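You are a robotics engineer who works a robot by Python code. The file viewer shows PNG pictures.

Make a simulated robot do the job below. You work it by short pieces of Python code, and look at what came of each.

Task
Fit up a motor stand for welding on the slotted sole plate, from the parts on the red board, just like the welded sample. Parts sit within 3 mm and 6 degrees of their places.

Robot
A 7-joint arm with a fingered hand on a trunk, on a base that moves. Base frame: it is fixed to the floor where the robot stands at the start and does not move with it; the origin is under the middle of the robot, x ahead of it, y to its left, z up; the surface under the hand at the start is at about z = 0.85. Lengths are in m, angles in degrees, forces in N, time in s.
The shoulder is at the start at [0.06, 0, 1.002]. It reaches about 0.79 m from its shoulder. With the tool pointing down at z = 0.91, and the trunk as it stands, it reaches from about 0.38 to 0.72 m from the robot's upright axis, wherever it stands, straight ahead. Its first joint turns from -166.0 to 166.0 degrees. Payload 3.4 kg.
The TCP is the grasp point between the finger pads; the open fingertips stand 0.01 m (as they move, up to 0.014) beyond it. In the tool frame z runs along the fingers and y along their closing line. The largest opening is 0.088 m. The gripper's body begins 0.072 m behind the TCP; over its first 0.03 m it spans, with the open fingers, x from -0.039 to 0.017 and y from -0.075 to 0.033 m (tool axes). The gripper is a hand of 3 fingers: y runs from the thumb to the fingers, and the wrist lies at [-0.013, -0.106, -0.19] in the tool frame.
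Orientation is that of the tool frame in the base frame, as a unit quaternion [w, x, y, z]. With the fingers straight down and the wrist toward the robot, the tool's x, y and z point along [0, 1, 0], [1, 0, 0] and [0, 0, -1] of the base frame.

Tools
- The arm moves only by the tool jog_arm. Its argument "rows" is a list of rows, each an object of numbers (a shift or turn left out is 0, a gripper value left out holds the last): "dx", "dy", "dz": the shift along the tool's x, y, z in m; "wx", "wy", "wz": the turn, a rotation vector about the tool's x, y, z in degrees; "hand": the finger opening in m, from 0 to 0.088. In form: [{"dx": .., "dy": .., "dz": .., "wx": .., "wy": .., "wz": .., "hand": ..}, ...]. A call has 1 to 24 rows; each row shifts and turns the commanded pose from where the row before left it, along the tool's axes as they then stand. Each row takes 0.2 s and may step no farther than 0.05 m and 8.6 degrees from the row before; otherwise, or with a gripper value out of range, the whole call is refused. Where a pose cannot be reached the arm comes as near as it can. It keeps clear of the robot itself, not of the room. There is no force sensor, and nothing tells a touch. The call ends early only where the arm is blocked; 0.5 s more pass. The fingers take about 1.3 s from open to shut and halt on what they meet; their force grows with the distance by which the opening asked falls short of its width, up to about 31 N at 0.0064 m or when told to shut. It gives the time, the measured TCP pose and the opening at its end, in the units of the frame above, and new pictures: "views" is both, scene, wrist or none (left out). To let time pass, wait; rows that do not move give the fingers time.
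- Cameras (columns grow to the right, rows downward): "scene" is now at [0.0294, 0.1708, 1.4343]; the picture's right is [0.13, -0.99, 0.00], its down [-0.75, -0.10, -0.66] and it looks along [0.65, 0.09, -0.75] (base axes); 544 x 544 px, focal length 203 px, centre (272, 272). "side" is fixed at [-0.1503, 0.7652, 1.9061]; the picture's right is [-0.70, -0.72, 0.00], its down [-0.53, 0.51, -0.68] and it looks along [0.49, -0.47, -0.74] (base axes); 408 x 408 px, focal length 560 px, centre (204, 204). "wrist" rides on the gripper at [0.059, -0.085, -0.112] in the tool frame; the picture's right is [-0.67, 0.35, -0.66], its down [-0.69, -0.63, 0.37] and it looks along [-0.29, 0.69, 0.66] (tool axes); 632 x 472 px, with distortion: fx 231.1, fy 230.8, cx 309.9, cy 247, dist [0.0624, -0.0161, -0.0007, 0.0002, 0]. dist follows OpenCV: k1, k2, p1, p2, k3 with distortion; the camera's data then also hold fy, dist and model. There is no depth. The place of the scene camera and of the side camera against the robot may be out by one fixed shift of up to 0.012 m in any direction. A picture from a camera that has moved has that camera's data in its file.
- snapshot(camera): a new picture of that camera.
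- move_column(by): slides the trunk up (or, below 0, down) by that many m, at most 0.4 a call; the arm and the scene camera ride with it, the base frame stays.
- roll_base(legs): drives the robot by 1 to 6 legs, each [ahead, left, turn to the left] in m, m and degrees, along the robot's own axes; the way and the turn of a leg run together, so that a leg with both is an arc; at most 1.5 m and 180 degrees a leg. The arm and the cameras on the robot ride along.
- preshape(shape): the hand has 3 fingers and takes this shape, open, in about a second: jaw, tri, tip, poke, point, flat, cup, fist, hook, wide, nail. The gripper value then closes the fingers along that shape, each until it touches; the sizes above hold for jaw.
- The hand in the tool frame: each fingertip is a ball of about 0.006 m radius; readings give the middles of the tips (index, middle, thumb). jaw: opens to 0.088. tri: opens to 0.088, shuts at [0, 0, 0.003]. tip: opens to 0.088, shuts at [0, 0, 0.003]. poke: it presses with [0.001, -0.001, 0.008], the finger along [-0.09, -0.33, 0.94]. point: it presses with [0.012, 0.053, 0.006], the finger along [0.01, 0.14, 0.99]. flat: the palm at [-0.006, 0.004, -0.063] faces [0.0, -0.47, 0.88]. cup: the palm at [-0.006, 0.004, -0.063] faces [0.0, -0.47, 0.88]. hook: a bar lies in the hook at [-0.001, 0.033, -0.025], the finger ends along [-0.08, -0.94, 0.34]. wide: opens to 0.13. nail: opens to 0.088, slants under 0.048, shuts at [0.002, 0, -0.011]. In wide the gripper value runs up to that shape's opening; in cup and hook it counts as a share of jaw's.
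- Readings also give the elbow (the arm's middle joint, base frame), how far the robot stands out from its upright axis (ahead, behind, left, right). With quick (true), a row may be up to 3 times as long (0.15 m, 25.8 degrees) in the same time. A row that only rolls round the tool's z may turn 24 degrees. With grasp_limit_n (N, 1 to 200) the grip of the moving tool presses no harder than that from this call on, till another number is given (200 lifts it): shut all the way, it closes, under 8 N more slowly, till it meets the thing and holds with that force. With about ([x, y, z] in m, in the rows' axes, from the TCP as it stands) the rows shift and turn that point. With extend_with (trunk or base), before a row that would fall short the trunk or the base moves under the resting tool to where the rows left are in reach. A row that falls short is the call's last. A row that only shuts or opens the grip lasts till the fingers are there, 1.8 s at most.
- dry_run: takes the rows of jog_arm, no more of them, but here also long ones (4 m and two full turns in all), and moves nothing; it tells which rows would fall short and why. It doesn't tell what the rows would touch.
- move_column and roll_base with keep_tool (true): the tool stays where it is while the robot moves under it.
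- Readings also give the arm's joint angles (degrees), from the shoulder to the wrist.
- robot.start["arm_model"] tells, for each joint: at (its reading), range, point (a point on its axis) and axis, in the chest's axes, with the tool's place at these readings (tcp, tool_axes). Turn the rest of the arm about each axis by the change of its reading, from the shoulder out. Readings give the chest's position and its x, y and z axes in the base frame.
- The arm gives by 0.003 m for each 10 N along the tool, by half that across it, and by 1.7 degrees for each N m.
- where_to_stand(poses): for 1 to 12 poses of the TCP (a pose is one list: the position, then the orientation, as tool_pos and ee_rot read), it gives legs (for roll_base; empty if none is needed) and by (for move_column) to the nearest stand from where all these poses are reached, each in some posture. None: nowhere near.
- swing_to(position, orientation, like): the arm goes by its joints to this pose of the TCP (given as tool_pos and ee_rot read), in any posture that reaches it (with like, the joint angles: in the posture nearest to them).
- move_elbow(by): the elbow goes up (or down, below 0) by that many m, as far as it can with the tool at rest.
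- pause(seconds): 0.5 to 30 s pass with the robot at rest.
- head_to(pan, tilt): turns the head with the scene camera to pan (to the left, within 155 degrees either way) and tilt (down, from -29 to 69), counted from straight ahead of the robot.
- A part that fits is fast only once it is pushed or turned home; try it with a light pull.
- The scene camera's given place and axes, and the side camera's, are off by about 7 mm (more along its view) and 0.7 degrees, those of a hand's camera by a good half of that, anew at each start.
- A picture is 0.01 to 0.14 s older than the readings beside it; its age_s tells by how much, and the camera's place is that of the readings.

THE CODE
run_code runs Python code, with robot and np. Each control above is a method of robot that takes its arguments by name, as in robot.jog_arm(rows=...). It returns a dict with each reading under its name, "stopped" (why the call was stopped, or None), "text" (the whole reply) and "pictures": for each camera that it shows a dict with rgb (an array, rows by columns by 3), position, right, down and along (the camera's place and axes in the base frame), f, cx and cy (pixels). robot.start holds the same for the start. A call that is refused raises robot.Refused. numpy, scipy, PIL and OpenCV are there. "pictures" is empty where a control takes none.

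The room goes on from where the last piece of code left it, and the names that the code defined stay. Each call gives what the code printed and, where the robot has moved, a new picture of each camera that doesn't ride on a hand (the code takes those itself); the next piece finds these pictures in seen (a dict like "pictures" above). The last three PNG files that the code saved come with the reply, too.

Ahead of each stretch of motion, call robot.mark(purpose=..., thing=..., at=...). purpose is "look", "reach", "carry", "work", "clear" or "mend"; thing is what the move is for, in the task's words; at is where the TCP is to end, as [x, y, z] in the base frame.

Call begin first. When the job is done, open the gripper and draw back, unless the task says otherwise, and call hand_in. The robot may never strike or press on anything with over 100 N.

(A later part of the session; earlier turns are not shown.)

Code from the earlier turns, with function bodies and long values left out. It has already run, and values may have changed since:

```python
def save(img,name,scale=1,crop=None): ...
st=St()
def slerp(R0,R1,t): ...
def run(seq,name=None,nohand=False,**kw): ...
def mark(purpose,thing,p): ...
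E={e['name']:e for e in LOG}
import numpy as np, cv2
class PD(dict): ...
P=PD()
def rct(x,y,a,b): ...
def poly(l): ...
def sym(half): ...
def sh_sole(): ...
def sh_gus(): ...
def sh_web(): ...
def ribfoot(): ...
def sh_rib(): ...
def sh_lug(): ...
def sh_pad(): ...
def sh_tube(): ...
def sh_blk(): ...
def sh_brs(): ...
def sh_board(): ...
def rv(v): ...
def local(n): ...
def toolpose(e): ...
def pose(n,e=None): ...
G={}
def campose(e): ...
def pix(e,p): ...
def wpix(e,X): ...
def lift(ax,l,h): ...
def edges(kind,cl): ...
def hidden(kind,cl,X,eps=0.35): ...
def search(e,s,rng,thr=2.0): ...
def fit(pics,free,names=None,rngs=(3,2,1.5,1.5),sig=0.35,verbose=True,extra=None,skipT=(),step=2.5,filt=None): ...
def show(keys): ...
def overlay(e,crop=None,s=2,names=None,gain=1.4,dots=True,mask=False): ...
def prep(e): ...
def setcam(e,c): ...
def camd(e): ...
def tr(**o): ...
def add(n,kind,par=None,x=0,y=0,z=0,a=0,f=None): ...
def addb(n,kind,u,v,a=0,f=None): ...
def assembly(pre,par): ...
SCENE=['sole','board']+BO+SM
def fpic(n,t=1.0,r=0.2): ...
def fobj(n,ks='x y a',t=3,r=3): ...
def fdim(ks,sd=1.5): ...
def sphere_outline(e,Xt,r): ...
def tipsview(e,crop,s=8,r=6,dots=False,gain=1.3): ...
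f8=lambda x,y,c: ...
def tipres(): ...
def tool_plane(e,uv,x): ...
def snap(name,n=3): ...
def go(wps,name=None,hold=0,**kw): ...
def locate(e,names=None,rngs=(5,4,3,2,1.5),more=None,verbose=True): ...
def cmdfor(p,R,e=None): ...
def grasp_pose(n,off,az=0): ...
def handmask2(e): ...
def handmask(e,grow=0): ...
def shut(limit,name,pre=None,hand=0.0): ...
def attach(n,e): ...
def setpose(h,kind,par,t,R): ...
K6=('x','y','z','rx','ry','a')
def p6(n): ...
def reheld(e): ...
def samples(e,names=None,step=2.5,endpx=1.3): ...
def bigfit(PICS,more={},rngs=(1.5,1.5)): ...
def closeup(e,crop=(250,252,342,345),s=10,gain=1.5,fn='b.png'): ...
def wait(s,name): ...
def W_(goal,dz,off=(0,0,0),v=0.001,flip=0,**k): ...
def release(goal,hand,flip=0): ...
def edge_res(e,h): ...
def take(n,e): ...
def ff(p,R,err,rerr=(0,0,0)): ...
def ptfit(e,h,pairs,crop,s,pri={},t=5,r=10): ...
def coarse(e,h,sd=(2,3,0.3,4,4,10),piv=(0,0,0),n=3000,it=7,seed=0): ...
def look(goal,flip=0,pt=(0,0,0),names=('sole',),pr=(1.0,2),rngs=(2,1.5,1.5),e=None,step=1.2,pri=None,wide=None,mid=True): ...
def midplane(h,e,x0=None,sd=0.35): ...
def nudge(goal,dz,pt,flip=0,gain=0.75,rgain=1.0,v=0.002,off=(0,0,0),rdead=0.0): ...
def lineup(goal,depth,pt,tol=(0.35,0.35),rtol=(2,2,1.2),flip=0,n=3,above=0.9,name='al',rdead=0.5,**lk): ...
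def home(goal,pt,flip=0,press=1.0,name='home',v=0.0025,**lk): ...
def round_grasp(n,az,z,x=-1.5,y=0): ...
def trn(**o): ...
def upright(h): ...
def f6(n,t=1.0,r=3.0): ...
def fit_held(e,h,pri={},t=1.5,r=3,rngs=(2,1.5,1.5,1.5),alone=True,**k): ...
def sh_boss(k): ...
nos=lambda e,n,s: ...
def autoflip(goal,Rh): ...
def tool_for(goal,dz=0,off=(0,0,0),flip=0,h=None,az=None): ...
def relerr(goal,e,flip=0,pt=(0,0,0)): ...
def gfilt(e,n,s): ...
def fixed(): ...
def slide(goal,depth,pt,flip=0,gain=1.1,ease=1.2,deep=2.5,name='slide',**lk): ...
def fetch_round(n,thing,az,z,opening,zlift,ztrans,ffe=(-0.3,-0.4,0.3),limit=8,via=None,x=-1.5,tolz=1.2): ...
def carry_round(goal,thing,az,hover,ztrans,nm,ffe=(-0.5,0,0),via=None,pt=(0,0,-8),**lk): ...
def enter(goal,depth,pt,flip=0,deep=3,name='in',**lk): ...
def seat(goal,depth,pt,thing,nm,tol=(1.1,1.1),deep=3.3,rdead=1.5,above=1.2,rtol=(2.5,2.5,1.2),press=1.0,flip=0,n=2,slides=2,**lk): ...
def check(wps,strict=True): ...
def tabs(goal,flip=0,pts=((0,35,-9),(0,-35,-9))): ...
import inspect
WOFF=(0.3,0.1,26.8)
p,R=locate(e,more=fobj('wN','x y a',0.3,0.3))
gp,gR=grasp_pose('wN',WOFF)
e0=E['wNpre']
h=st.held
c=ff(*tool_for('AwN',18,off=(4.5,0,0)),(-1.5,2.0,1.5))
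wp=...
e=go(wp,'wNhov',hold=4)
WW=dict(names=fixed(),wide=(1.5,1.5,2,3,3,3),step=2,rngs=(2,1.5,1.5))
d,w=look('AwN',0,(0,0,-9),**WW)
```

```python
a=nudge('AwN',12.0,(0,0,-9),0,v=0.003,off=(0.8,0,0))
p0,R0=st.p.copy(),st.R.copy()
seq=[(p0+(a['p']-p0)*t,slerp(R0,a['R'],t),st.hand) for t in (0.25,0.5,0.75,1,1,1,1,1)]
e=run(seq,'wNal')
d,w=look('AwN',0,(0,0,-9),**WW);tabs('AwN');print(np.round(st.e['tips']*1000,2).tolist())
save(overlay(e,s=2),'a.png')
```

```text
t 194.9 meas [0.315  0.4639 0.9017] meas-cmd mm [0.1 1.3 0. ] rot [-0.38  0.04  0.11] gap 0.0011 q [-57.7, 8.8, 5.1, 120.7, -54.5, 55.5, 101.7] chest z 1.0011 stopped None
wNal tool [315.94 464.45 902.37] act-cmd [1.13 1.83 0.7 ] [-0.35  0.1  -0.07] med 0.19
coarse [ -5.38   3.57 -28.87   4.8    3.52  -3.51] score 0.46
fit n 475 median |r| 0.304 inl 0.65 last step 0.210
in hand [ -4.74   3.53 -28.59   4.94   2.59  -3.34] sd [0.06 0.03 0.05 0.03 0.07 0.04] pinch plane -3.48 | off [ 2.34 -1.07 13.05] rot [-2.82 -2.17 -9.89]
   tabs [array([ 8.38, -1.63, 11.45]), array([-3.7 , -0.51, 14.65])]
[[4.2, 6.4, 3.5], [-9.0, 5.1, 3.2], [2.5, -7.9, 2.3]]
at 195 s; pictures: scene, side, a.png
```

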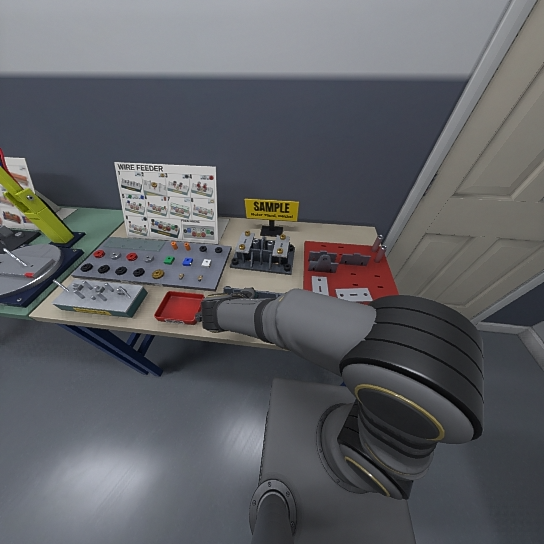

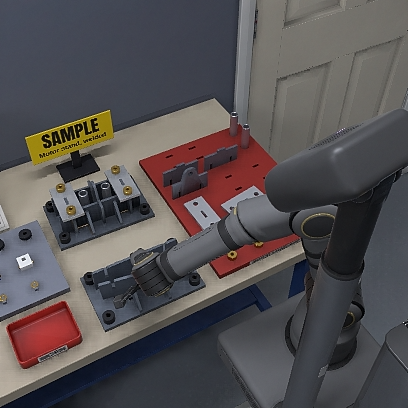

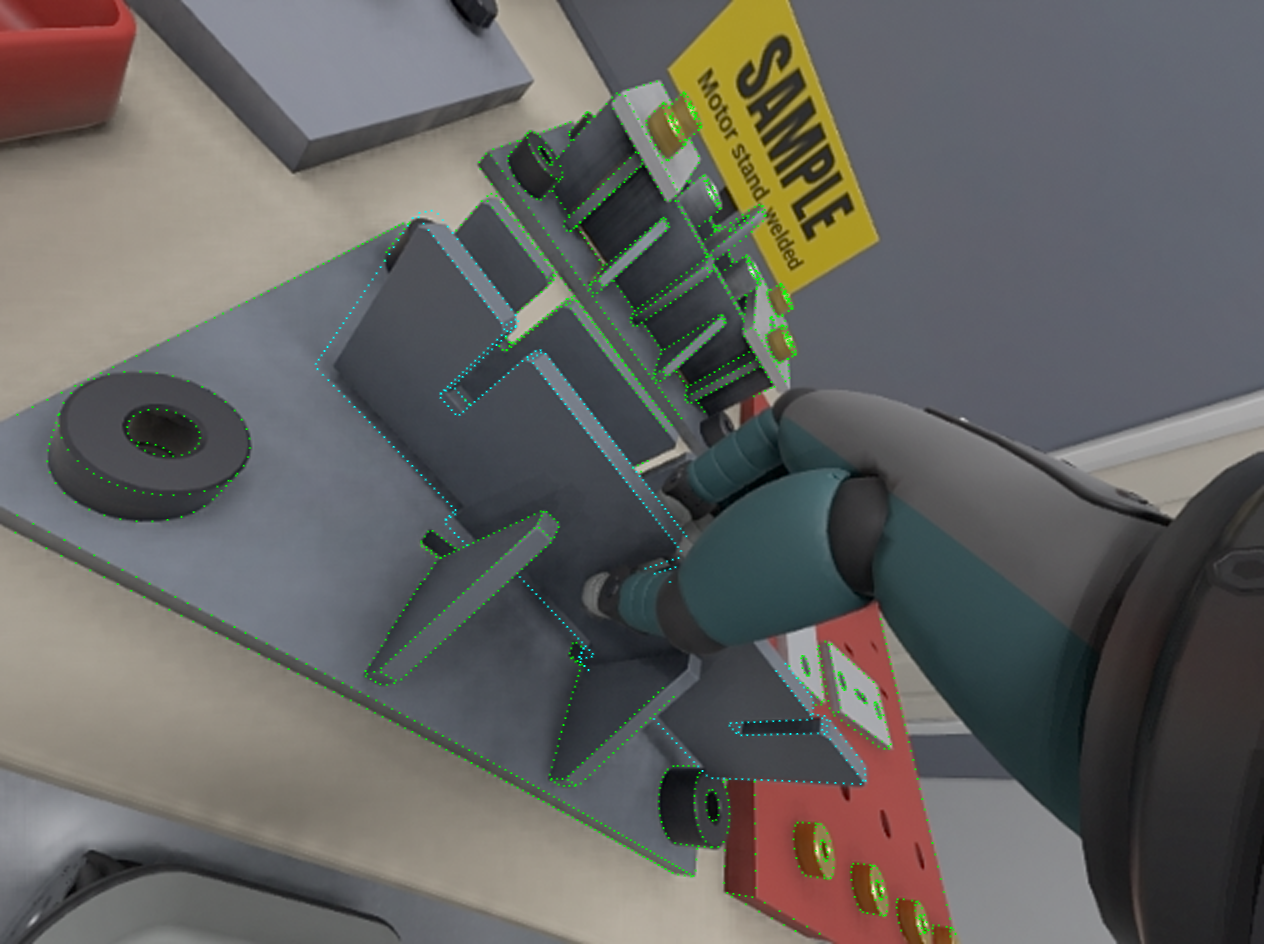

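```python
W2=dict(WW);W2['wide']=(3,3,2,4,6,5)
for i in range(2):
    d,w=look('AwN',0,(0,0,-9),**W2);tabs('AwN')
save(overlay(st.e,crop=(130,80,470,420),s=4),'a.png');save(overlay(st.e,crop=(130,80,470,420),s=4,dots=False,gain=2.0),'b.png')
```

```text
wNal tool [315.95 464.45 902.35] act-cmd [1.13 1.83 0.69] [-0.36  0.1  -0.07] med 0.19
coarse [ -0.9    2.64 -30.21   3.25   0.72  -5.37] score 0.54
fit n 537 median |r| 0.132 inl 0.89 last step 0.003
in hand [ -1.1    2.47 -29.95   3.49   0.62  -5.07] sd [0.04 0.02 0.03 0.02 0.05 0.02] pinch plane -0.65 | off [ 6.2  -2.97 12.18] rot [ -4.27  -4.17 -11.54]
   tabs [array([13.29, -3.78,  9.85]), array([-0.88, -2.17, 14.51])]
wNal tool [315.95 464.45 902.36] act-cmd [1.13 1.83 0.69] [-0.36  0.1  -0.07] med 0.19
coarse [ -0.41   2.59 -30.41   3.36   0.07  -5.14] score 0.55
fit n 537 median |r| 0.131 inl 0.89 last step 0.005
in hand [ -1.1    2.47 -29.95   3.49   0.62  -5.07] sd [0.04 0.02 0.03 0.02 0.05 0.02] pinch plane -0.65 | off [ 6.2  -2.97 12.19] rot [ -4.27  -4.18 -11.54]
   tabs [array([13.28, -3.77,  9.86]), array([-0.88, -2.17, 14.52])]
at 195 s; pictures: a.png, b.png
```

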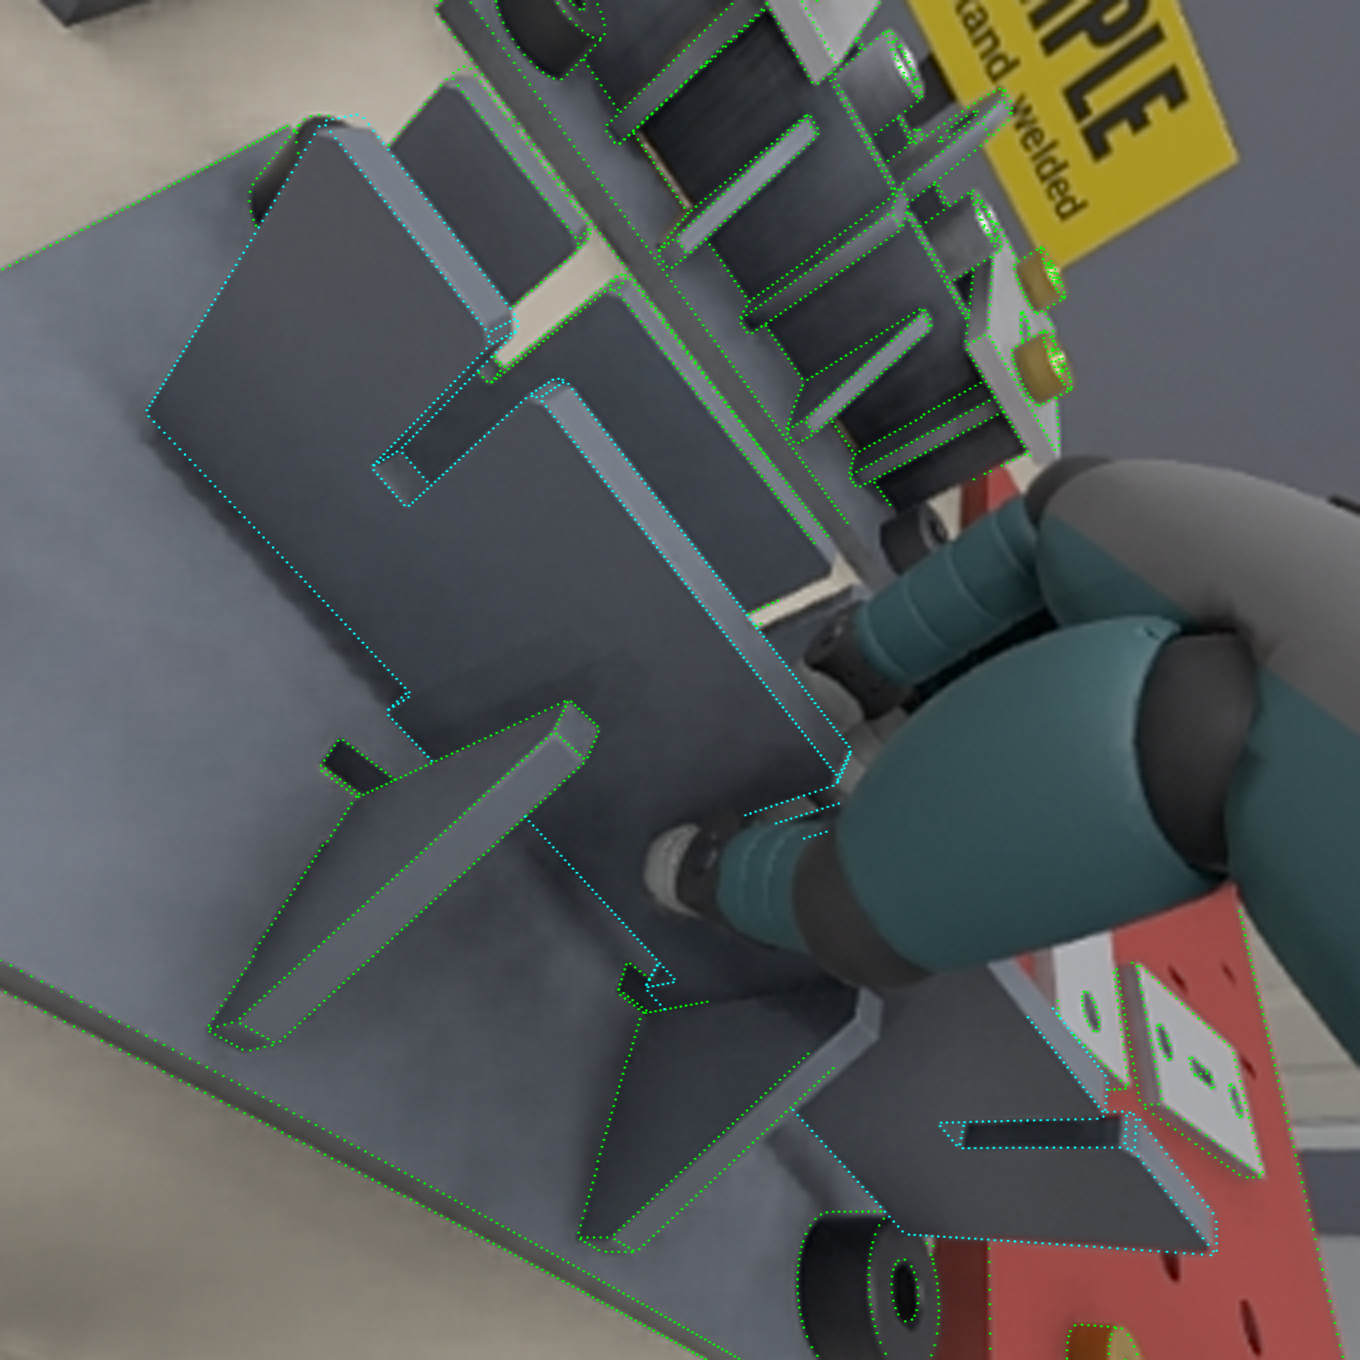

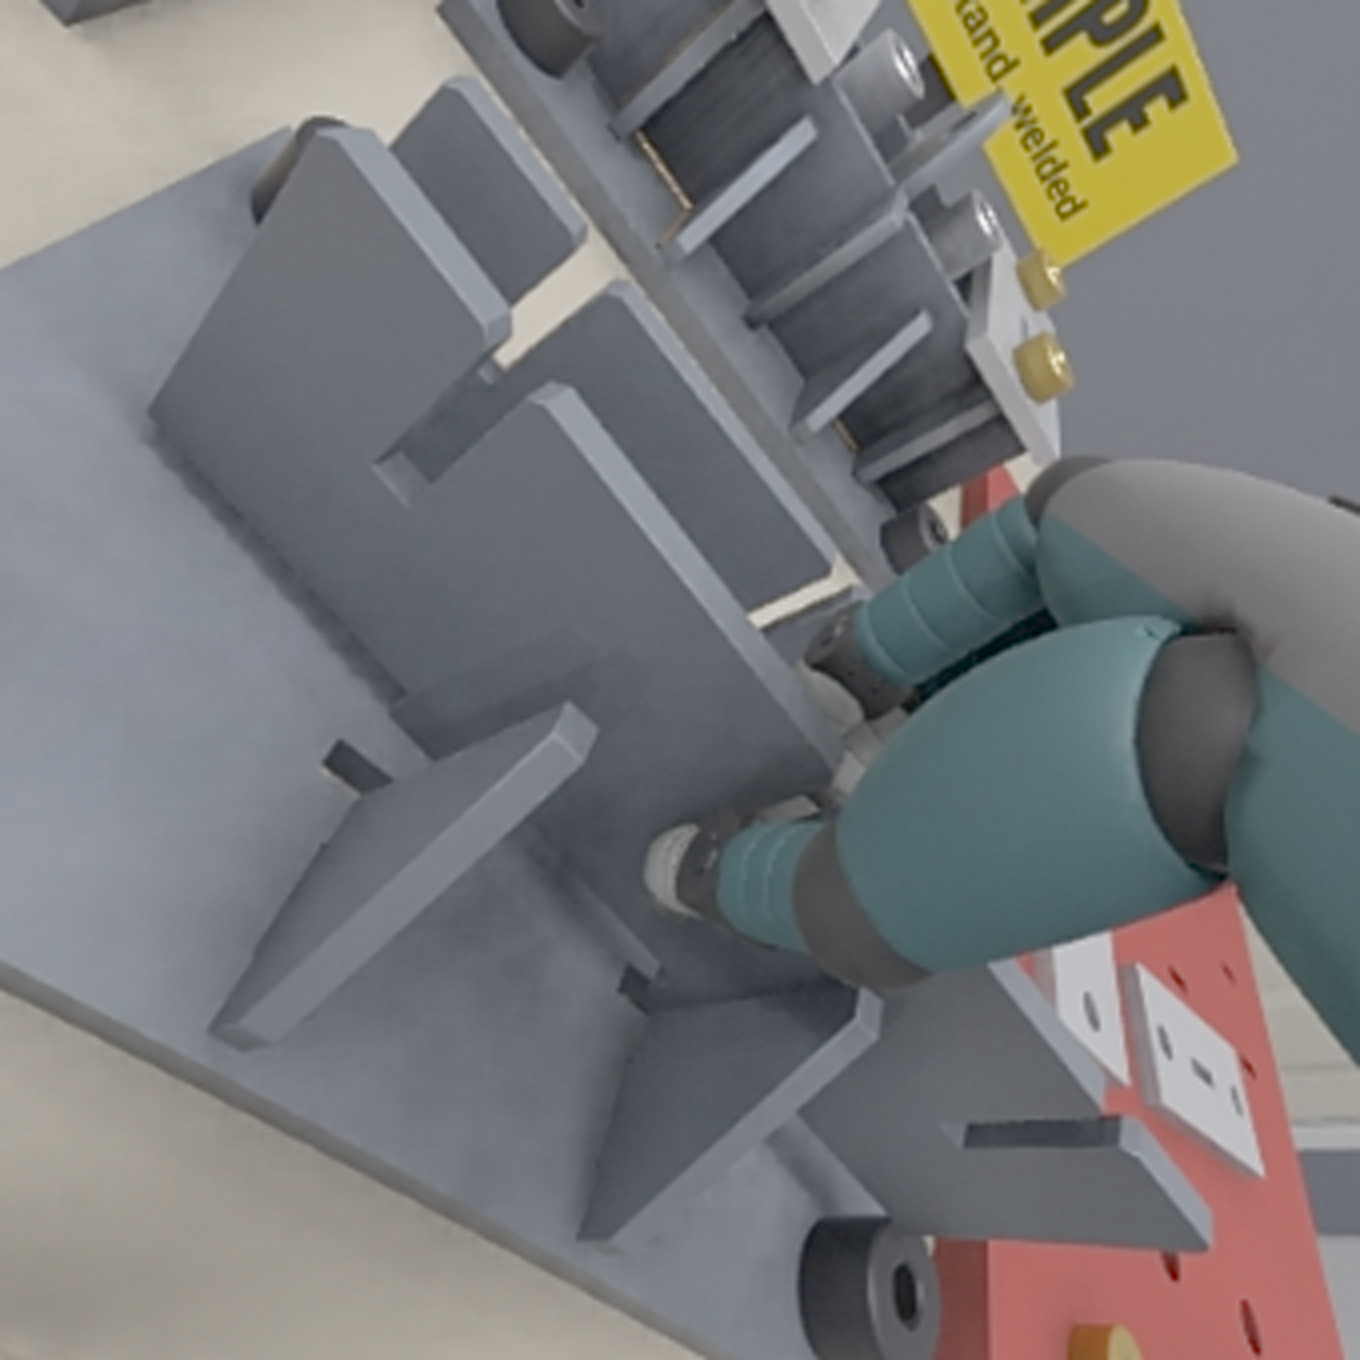

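```python
def probe(n,e=None,t=2,r=4,rngs=(4,3,2,1.5,1.5),keepit=False):
    e=e or st.e;old={k:P[n+'.'+k] for k in K6}
    fit([e],f6(n,t,r),names=[n],rngs=rngs,step=1.0,verbose=True)
    x=np.array([P[n+'.'+k]-old[k] for k in K6]);print(n,np.round(x,2),'sd',np.round([G['sd'][n+'.'+k] for k in K6],2))
    if not keepit:
        for k in K6: P[n+'.'+k]=old[k]
    return x
for n in ['AgNR','AgNL','AwF']: probe(n)
print(pose('AgNR'))
```

```text
fit n 176 median |r| 0.100 inl 0.96 last step 0.028
AgNR [-0.46  0.21  1.42 -3.07 -3.31 -0.37] sd [0.2  0.32 0.39 0.63 0.75 0.57]
fit n 320 median |r| 0.132 inl 0.95 last step 0.004
AgNL [-0.27 -0.11 -0.45  0.11  0.96 -0.33] sd [0.07 0.06 0.23 0.19 0.31 0.11]
fit n 385 median |r| 0.188 inl 0.77 last step 0.110
AwF [ 2.2  -0.27  0.89 -0.27 -3.62 -0.7 ] sd [0.2  0.09 0.1  0.11 0.17 0.18]
(array([289.4189, 430.3956, 860.228 ]), array([[-0.0162,  0.9999,  0.    ],
       [-0.9999, -0.0162,  0.    ],
       [ 0.    ,  0.    ,  1.    ]]))
at 195 s; pictures: none, as the robot has not moved
```

```python
WW['wide']=(3,3,2,4,5,6)
mark('carry','web',tool_for('AwN')[0]/1000)
a=nudge('AwN',11.5,(0,0,-9),0,v=0.003,rgain=0.8,off=(2.5,0,0))
p0,R0=st.p.copy(),st.R.copy();print(np.round((a['p']-p0)*1000,1))
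seq=[(p0+(a['p']-p0)*t,slerp(R0,a['R'],t),st.hand) for t in (0.15,0.35,0.6,0.8,0.93,1,1,1,1,1)]
e=run(seq,'wNal')
d,w=look('AwN',0,(0,0,-9),**WW)
if np.median(np.abs(G['res'][1]))>0.2: d,w=look('AwN',0,(0,0,-9),**WW)
tabs('AwN');print(np.round(st.e['tips']*1000,2).tolist());probe('AgNR')
save(overlay(st.e,crop=(130,80,470,420),s=4),'a.png')
```

```text
[-0.9 -0.  -0.6]
t 197.0 meas [0.3139 0.4628 0.9023] meas-cmd mm [0.  0.2 1.2] rot [-0.16  0.23 -0.03] gap 0.0012 q [-54.7, 3.3, 4.1, 125.9, -52.7, 44.0, 92.5] chest z 1.0011 stopped None
wNal_2 tool [313.73 463.13 902.2 ] act-cmd [-0.17  0.55  1.1 ] [-0.22  0.17 -0.23] med 0.16
coarse [ -2.04   3.23 -30.11   4.     2.5   -3.54] score 0.55
fit n 544 median |r| 0.152 inl 0.89 last step 0.004
in hand [ -2.24   3.01 -30.06   4.18   2.58  -3.38] sd [0.03 0.02 0.04 0.02 0.05 0.02] pinch plane -0.99 | off [ 0.36 -1.19 11.73] rot [-0.13  1.29 -0.86]
   tabs [array([ 0.89, -1.19, 11.64]), array([-0.16, -1.19, 11.81])]
[[3.6, 5.1, 2.5], [-9.0, 5.1, 3.2], [1.1, -7.9, 2.2]]
fit n 180 median |r| 0.094 inl 0.94 last step 0.044
AgNR [-0.27  0.2   0.1  -0.1   0.11 -0.1 ] sd [0.26 0.34 0.54 0.59 0.8  0.45]
at 197 s; pictures: scene, side, a.png
```

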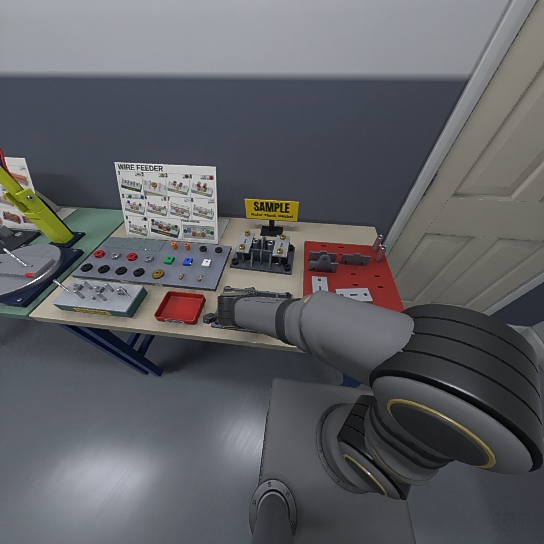

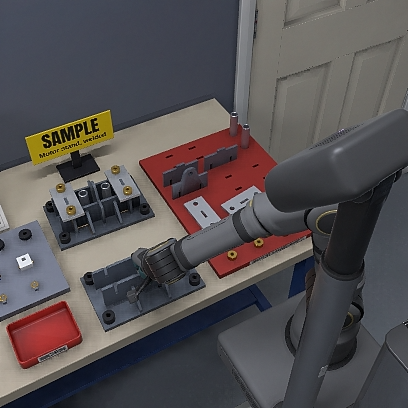

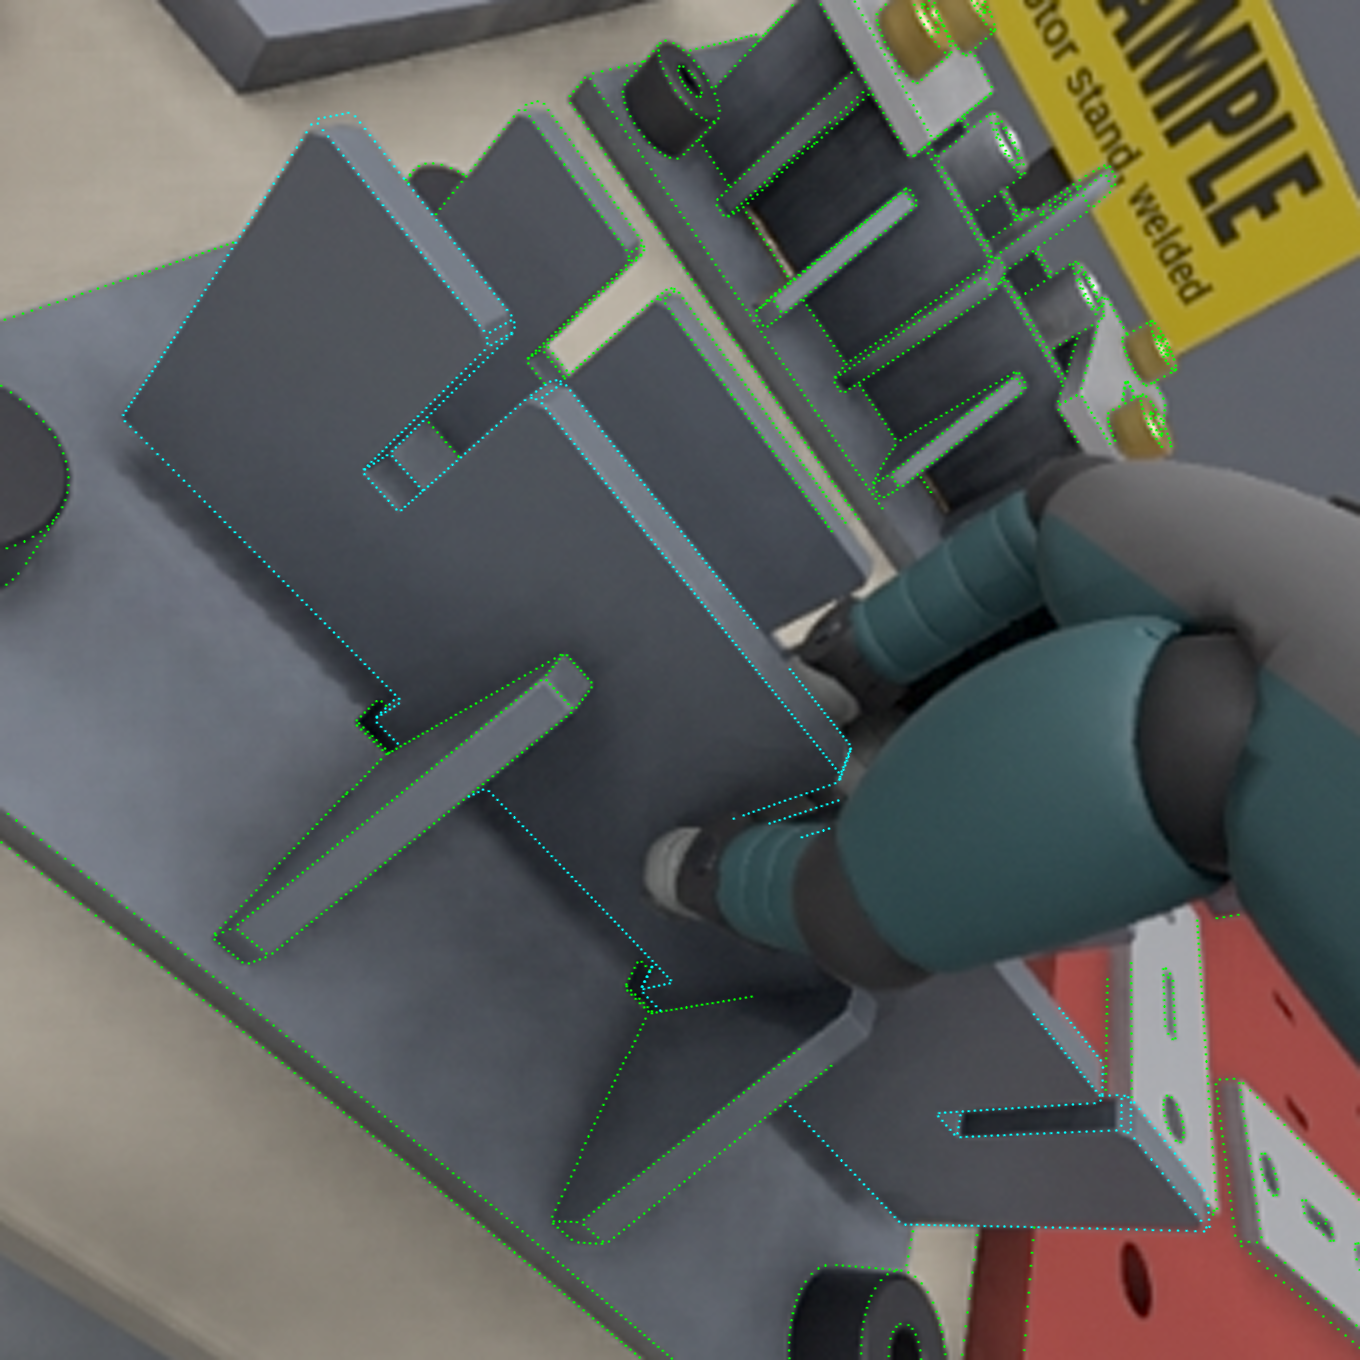

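```python
WW['wide']=(2,2,2,3,4,5)
a=nudge('AwN',10.1,(0,0,-9),0,v=0.002,gain=0.8,rgain=0.7,rdead=0.5)
go([a],'wNal',hold=4)
d,w=look('AwN',0,(0,0,-9),**WW);tabs('AwN');print(np.round(st.e['tips']*1000,2).tolist())
if np.abs(d[:2]).max()<0.9 and abs(w[2])<0.7 and np.median(np.abs(G['res'][1]))<0.2:
    mark('work','web',tool_for('AwN')[0]/1000)
    d,w=enter('AwN',9,(0,0,-9),0,deep=3.0,name='wNin',**WW);tabs('AwN');print(np.round(st.e['tips']*1000,2).tolist())
save(overlay(st.e,crop=(130,80,470,420),s=4),'a.png')
```

```text
t 198.3 meas [0.3126 0.4637 0.9006] meas-cmd mm [-0.4  0.2  1.1] rot [-0.05 -0.07 -0.27] gap 0.0012 q [-55.1, 3.2, 4.4, 126.7, -54.9, 43.8, 94.7] chest z 1.0011 stopped None
wNal_3 tool [312.76 464.09 901.05] act-cmd [-0.25  0.53  1.55] [-0.13 -0.01 -0.27] med 0.17
coarse [ -2.19   2.91 -30.3    3.78   2.93  -3.03] score 0.63
fit n 550 median |r| 0.159 inl 0.88 last step 0.005
in hand [ -2.35   2.79 -30.1    4.15   2.75  -2.76] sd [0.04 0.02 0.04 0.02 0.05 0.02] pinch plane -1.01 | off [-0.01 -0.43 10.52] rot [-0.08  0.38  0.31]
   tabs [array([-0.19, -0.43, 10.48]), array([ 0.18, -0.43, 10.57])]
[[3.6, 5.1, 2.5], [-9.0, 5.1, 3.2], [1.1, -7.9, 2.2]]
t 199.6 meas [0.3129 0.4641 0.8975] meas-cmd mm [-0.1  0.2  2.2] rot [-0.05 -0.07 -0.27] gap 0.0007 q [-55.2, 3.8, 4.4, 126.9, -55.6, 43.4, 95.7] chest z 1.0011 stopped None
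wNin tool [312.97 464.3  896.73] act-cmd [-0.05  0.44  1.46] [-0.17 -0.04 -0.3 ] med 0.17
coarse [ -4.75   3.04 -30.96   4.09   6.4   -2.82] score 0.59
fit n 492 median |r| 0.278 inl 0.65 last step 0.008
in hand [ -5.47   3.   -30.59   4.25   6.57  -2.72] sd [0.04 0.03 0.04 0.03 0.06 0.04] pinch plane -2.21 | off [-3.49 -0.26  5.6 ] rot [-0.2   4.17  0.19]
   tabs [array([-3.6 , -0.26,  5.48]), array([-3.37, -0.26,  5.71])]
[[7.3, 5.1, 2.9], [-9.0, 5.1, 3.2], [1.1, -7.9, 2.2]]
at 200 s; pictures: scene, side, a.png
```

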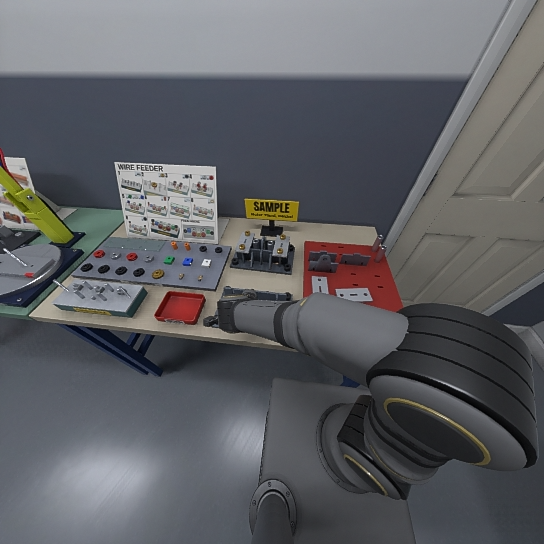

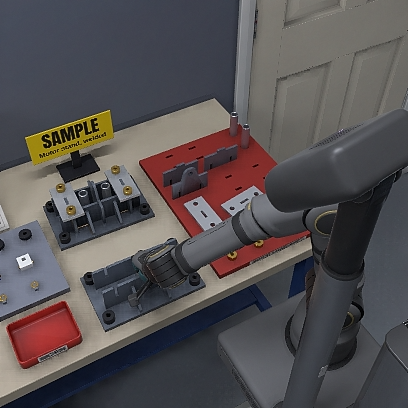

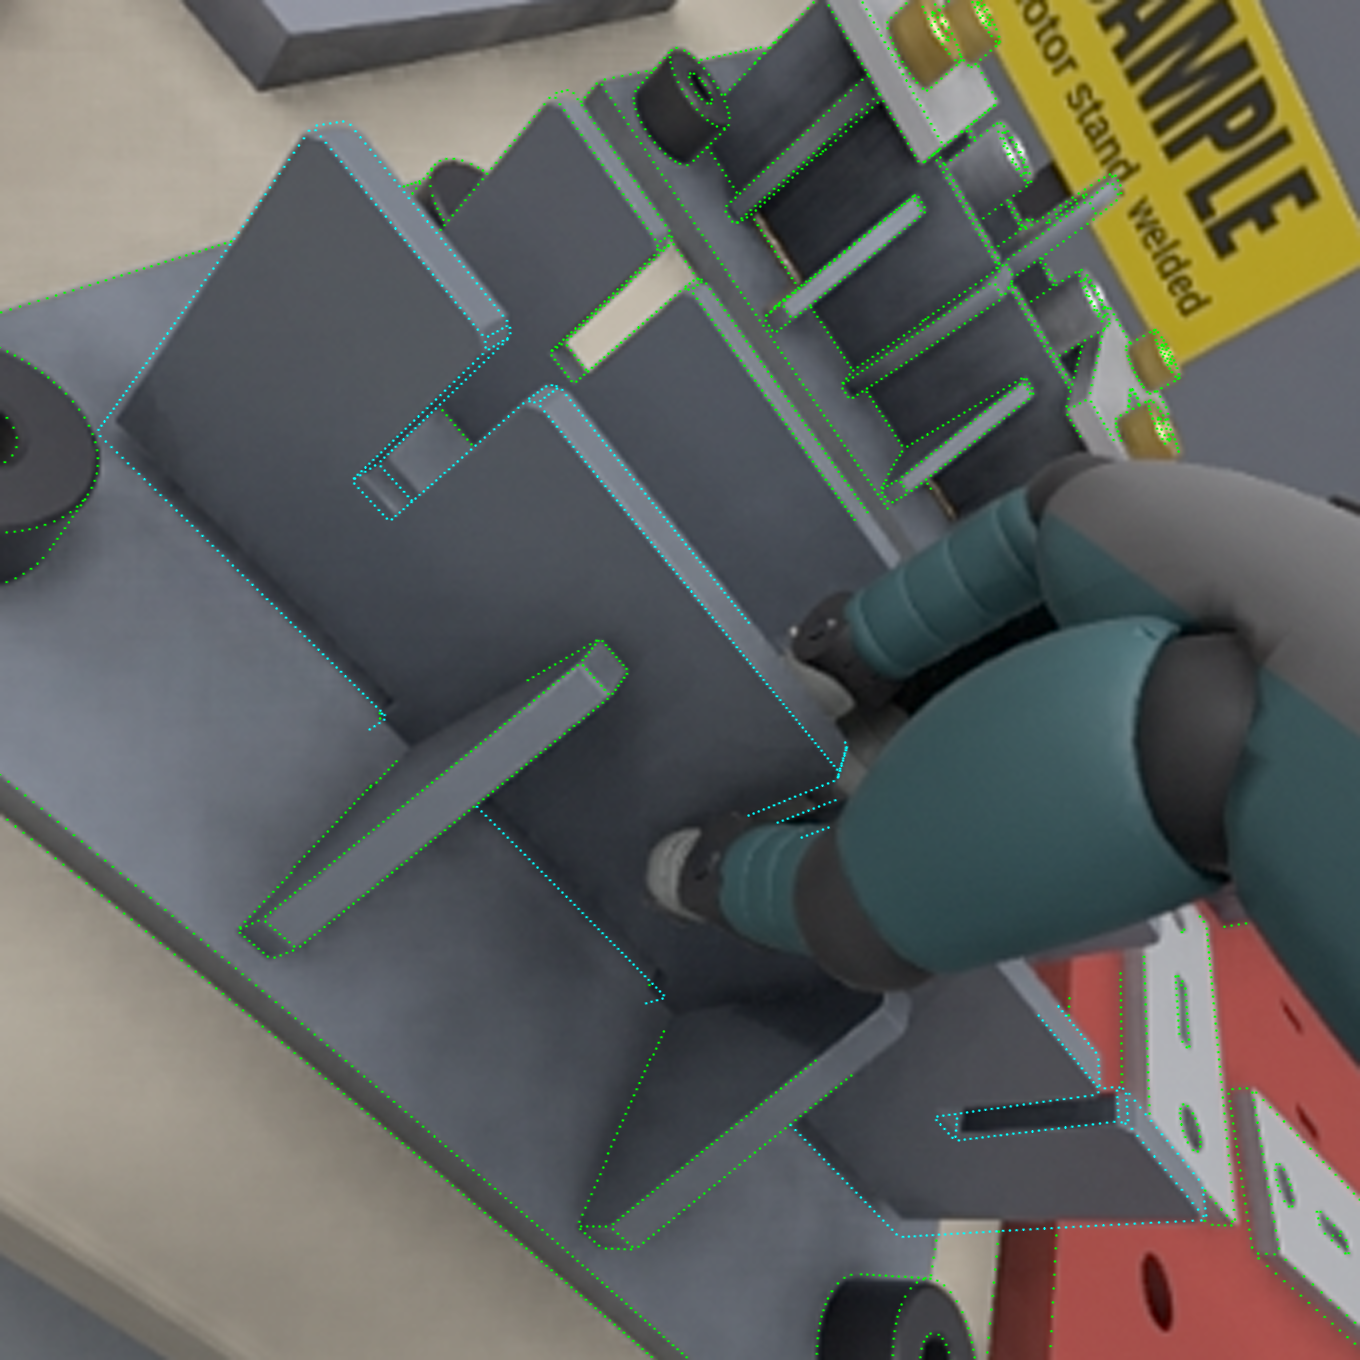

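```python
for k in K6: P[st.held+'.'+k]=P['wN@wNal_3.'+k]
W0=dict(WW);W0.pop('wide')
d,w=look('AwN',0,(0,0,-9),**W0);tabs('AwN')
if d[2]<7.8 and np.abs(d[:2]).max()<0.8:
    d,w=home('AwN',(0,0,-9),0,press=1.2,name='wNhome',**W0);tabs('AwN')
    for n in ['AgNR','AgNL','AwF']: probe(n)
save(overlay(st.e,crop=(130,80,470,420),s=4),'a.png')
```

```text
wNin tool [312.97 464.3  896.73] act-cmd [-0.05  0.44  1.46] [-0.17 -0.04 -0.3 ] med 0.17
fit n 517 median |r| 0.146 inl 0.90 last step 0.004
in hand [ -2.33   2.95 -30.15   4.23   2.83  -2.74] sd [0.04 0.02 0.04 0.02 0.05 0.02] pinch plane -0.95 | off [ 0.21 -0.07  6.15] rot [-0.04  0.44  0.31]
   tabs [array([ 0.03, -0.07,  6.12]), array([ 0.4 , -0.07,  6.17])]
t 200.6 meas [0.3132 0.4627 0.891 ] meas-cmd mm [ 0.3 -1.2  3.1] rot [-0.05 -0.07 -0.27] gap 0.0007 q [-55.2, 4.7, 4.4, 127.3, -56.8, 42.8, 97.4] chest z 1.0012 stopped None
wNhome tool [312.79 464.38 890.87] act-cmd [-0.12  0.49  2.94] [-0.13 -0.05 -0.39] med 0.17
fit n 536 median |r| 0.120 inl 0.92 last step 0.007
in hand [ -2.27   2.83 -30.19   4.14   2.63  -2.65] sd [0.03 0.02 0.03 0.02 0.04 0.02] pinch plane -1.05 | off [ 0.14 -0.09  0.26] rot [-0.08  0.22  0.31]
   tabs [array([-0.05, -0.09,  0.21]), array([ 0.33, -0.09,  0.31])]
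fit n 153 median |r| 0.107 inl 0.97 last step 0.015
AgNR [-0.23  0.16  0.06 -0.06  0.1  -0.13] sd [0.32 0.43 0.58 0.56 0.75 0.43]
fit n 316 median |r| 0.129 inl 0.94 last step 0.017
AgNL [-0.32 -0.06 -0.59  0.21  1.76 -0.21] sd [0.08 0.05 0.26 0.14 0.41 0.1 ]
fit n 415 median |r| 0.124 inl 0.92 last step 0.013
AwF [ 0.15 -0.07  0.38  0.22 -0.84  0.51] sd [0.14 0.04 0.08 0.05 0.15 0.09]
at 201 s; pictures: scene, side, a.png
```

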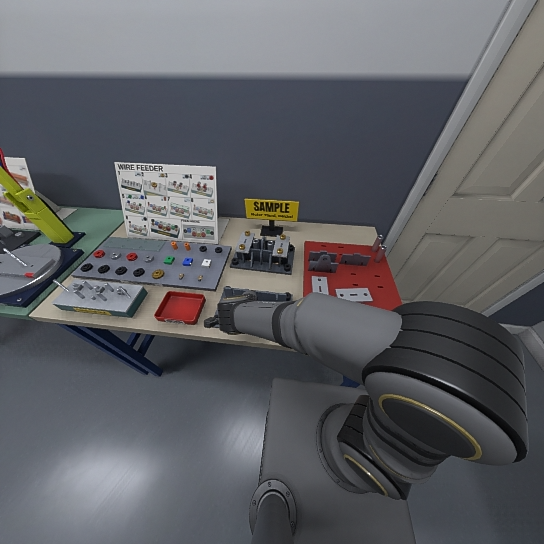

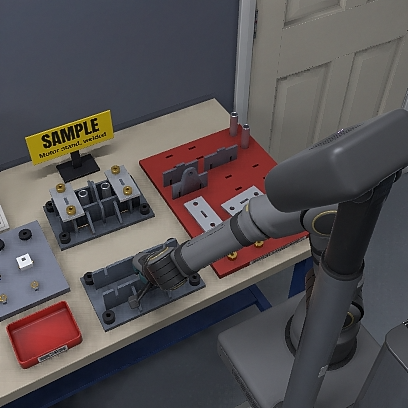

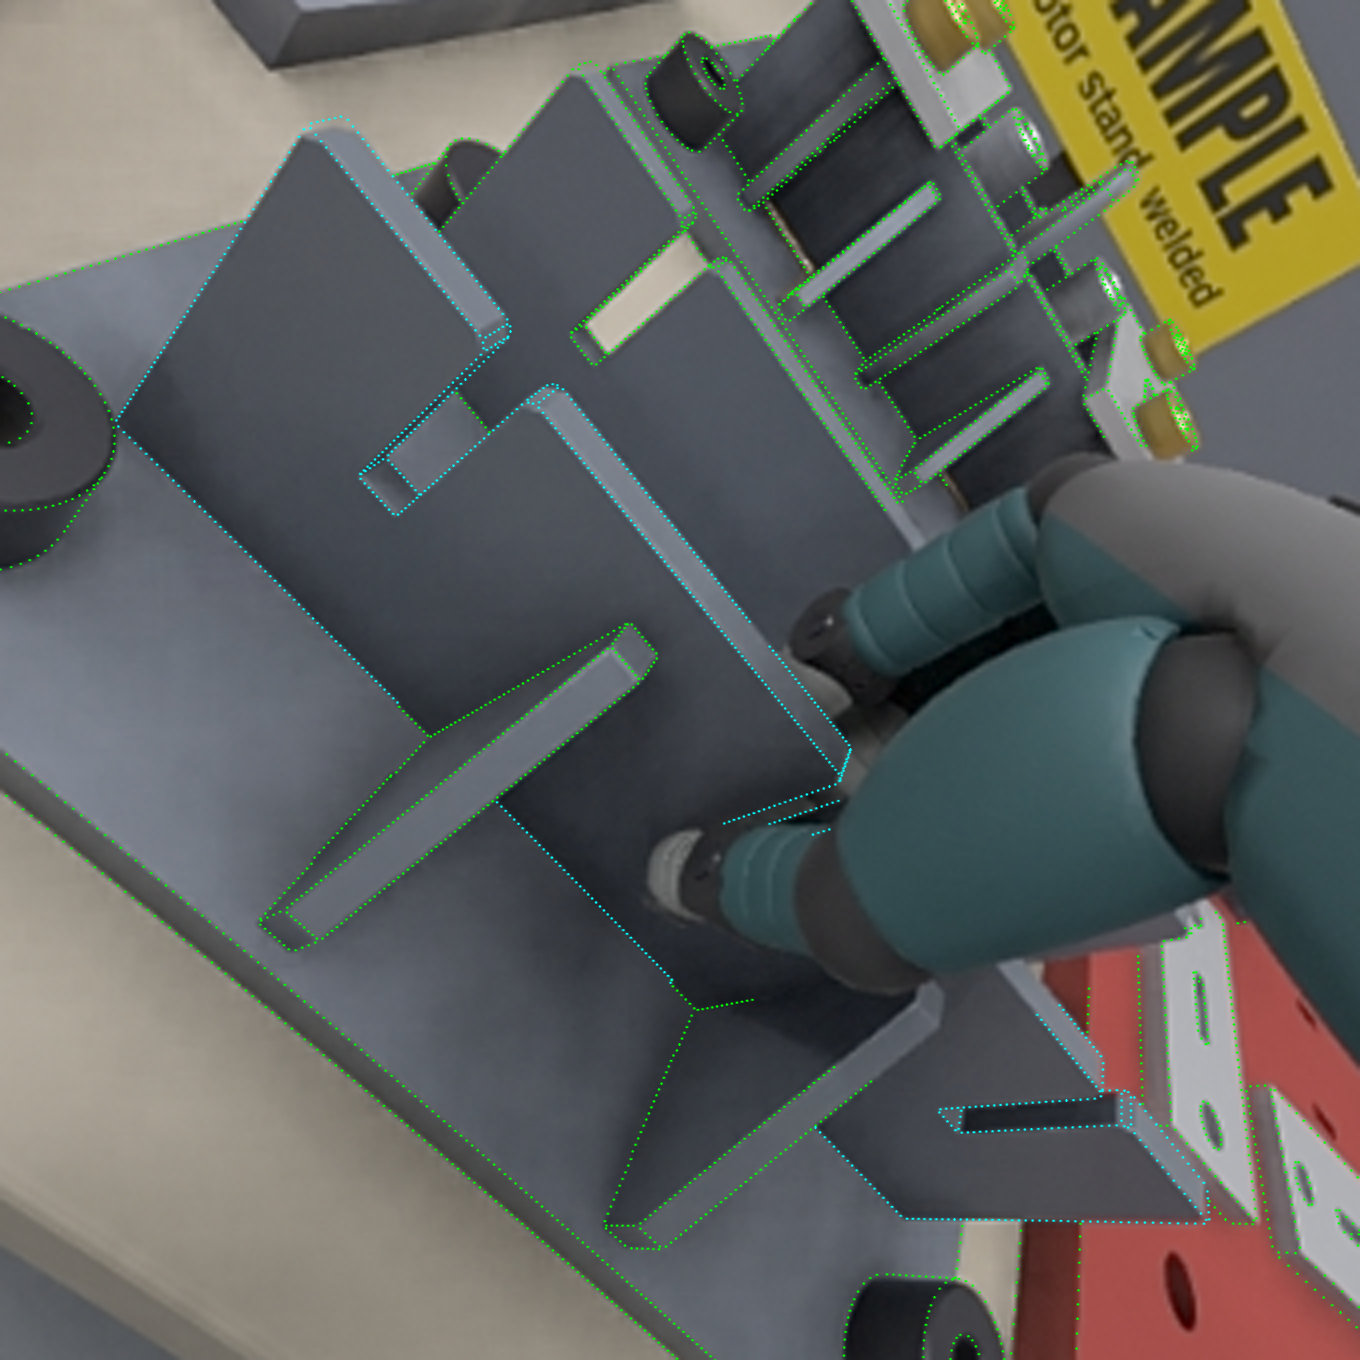

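```python
P['r.tw']=24.0;P['r.tc']=1.0
fit([E['wNpre']],{'r.tw':(24,0.5),'r.tc':(1.0,0.3),'r.th':(7.9,0.3)},names=['r1','r2'],rngs=(2,1.5,1.5),step=0.7)
print({k:round(P[k],2) for k in P if k.startswith('r.')})
def fetch_plate(n,thing,off,opening,ztrans,ffe,limit,az=0,via=None,vdown=0.018,zlift=None,tol=0.9):
    gp,gR=grasp_pose(n,off,az);c=ff(gp,gR,ffe)
    wp=[dict(p=[st.p[0],st.p[1],zlift or ztrans],v=0.025,r=0.028)]+(via or [])+[dict(p=[c['p'][0],c['p'][1],ztrans],R=gR,hand=opening,r=0.025),dict(**c,v=vdown)]
    check(wp);mark('reach',thing,gp/1000)
    e=go(wp,n+'pre',hold=3);p,R=locate(e,more=fobj(n,'x y a',0.3,0.3));gp,gR=grasp_pose(n,off,az);d=gp-p;print('to go',np.round(d,2))
    assert np.abs(d).max()<4.5
    pre=dict(p=st.p+d*0.7/1000) if (np.abs(d[:2]).max()>tol or abs(d[2])>1.5) else None
    e=shut(limit,n+'grip',pre);locate(e,[k for k in SCENE if k!=n]);h=take(n,e);st.pri={}
    fit_held(e,h,filt=gfilt);print(np.round(e['tips']*1000,1).tolist());return e
LOFF=(0.3,0.3,68.0)
gp,gR=grasp_pose('lug',LOFF)
check([dict(p=[st.p[0],st.p[1],0.98]),dict(p=[gp[0]/1000,gp[1]/1000,0.98],R=gR),dict(p=gp/1000),dict(p=[gp[0]/1000,gp[1]/1000,1.01]),dict(p=[0.3416,0.4645,1.01],az=89),dict(p=[0.3416,0.4645,0.928])],strict=False)
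mark('clear','web',[st.p[0],st.p[1],0.95])
release('AwN',0.016)
e=fetch_plate('lug','lifting lug',LOFF,0.016,0.98,(-0.3,-0.2,1.0),10)
save(overlay(e,s=2),'a.png')
```

```text
fit n 1535 median |r| 0.196 inl 0.80 last step 0.004
{'r.L': 99.74, 'r.h': 60.19, 'r.sw': 6.79, 'r.sd': 30.75, 'r.sc': 1.0, 'r.tw': 23.72, 'r.th': 7.81, 'r.tc': 0.92}
25 rows: every row is in reach
t 201.9 meas [0.3123 0.4629 0.8909] meas-cmd mm [-0.6 -1.   3. ] rot [-0.15 -0.   -0.27] gap 0.0153 q [-55.2, 4.8, 4.4, 127.3, -56.9, 42.6, 97.4] chest z 1.0012 stopped None
14 rows: every row is in reach
t 205.4 meas [0.5265 0.2443 0.9231] meas-cmd mm [-1.2  1.3  2.4] rot [ 0.09 -0.07  0.04] gap 0.0154 q [-28.9, 16.1, -26.0, 106.5, 9.7, 22.3, -2.1] chest z 1.001 stopped None
fit n 1549 median |r| 0.144 inl 0.89 last step 0.021
lugpre tool [527.55 244.41 923.8 ] act-cmd [-0.14  1.42  3.08] [ 0.06 -0.03  0.  ] act-read [ 0.24  0.58  0.99 -0.04  0.   -0.02]
to go [-0.25 -1.51 -2.08]
t 207.4 meas [0.5295 0.2432 0.9214] meas-cmd mm [2.  1.3 2.1] rot [ 0.09 -0.07  0.04] gap 0.0014 q [-28.0, 16.5, -25.5, 106.5, 10.5, 21.9, -3.0] chest z 1.001 stopped None
fit n 1316 median |r| 0.139 inl 0.90 last step 0.002
luggrip tool [528.72 242.36 921.07] act-cmd [1.2  0.42 1.81] [ 0.05 -0.04  0.01] act-read [-0.76  0.02 -0.48  0.01 -0.01  0.  ]
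in hand [ -1.77   0.18 -67.36  -0.05   0.04   0.08]
fit n 431 median |r| 0.142 inl 0.81 last step 0.062
lug@luggrip [ -1.66   0.25 -66.86  -0.08   1.3    0.14] [0.09 0.06 0.15 0.07 0.12 0.06]
[[4.5, 6.0, 2.8], [-9.0, 6.8, 3.5], [0.1, -7.0, 2.1]]
at 207 s; pictures: scene, side, a.png
```

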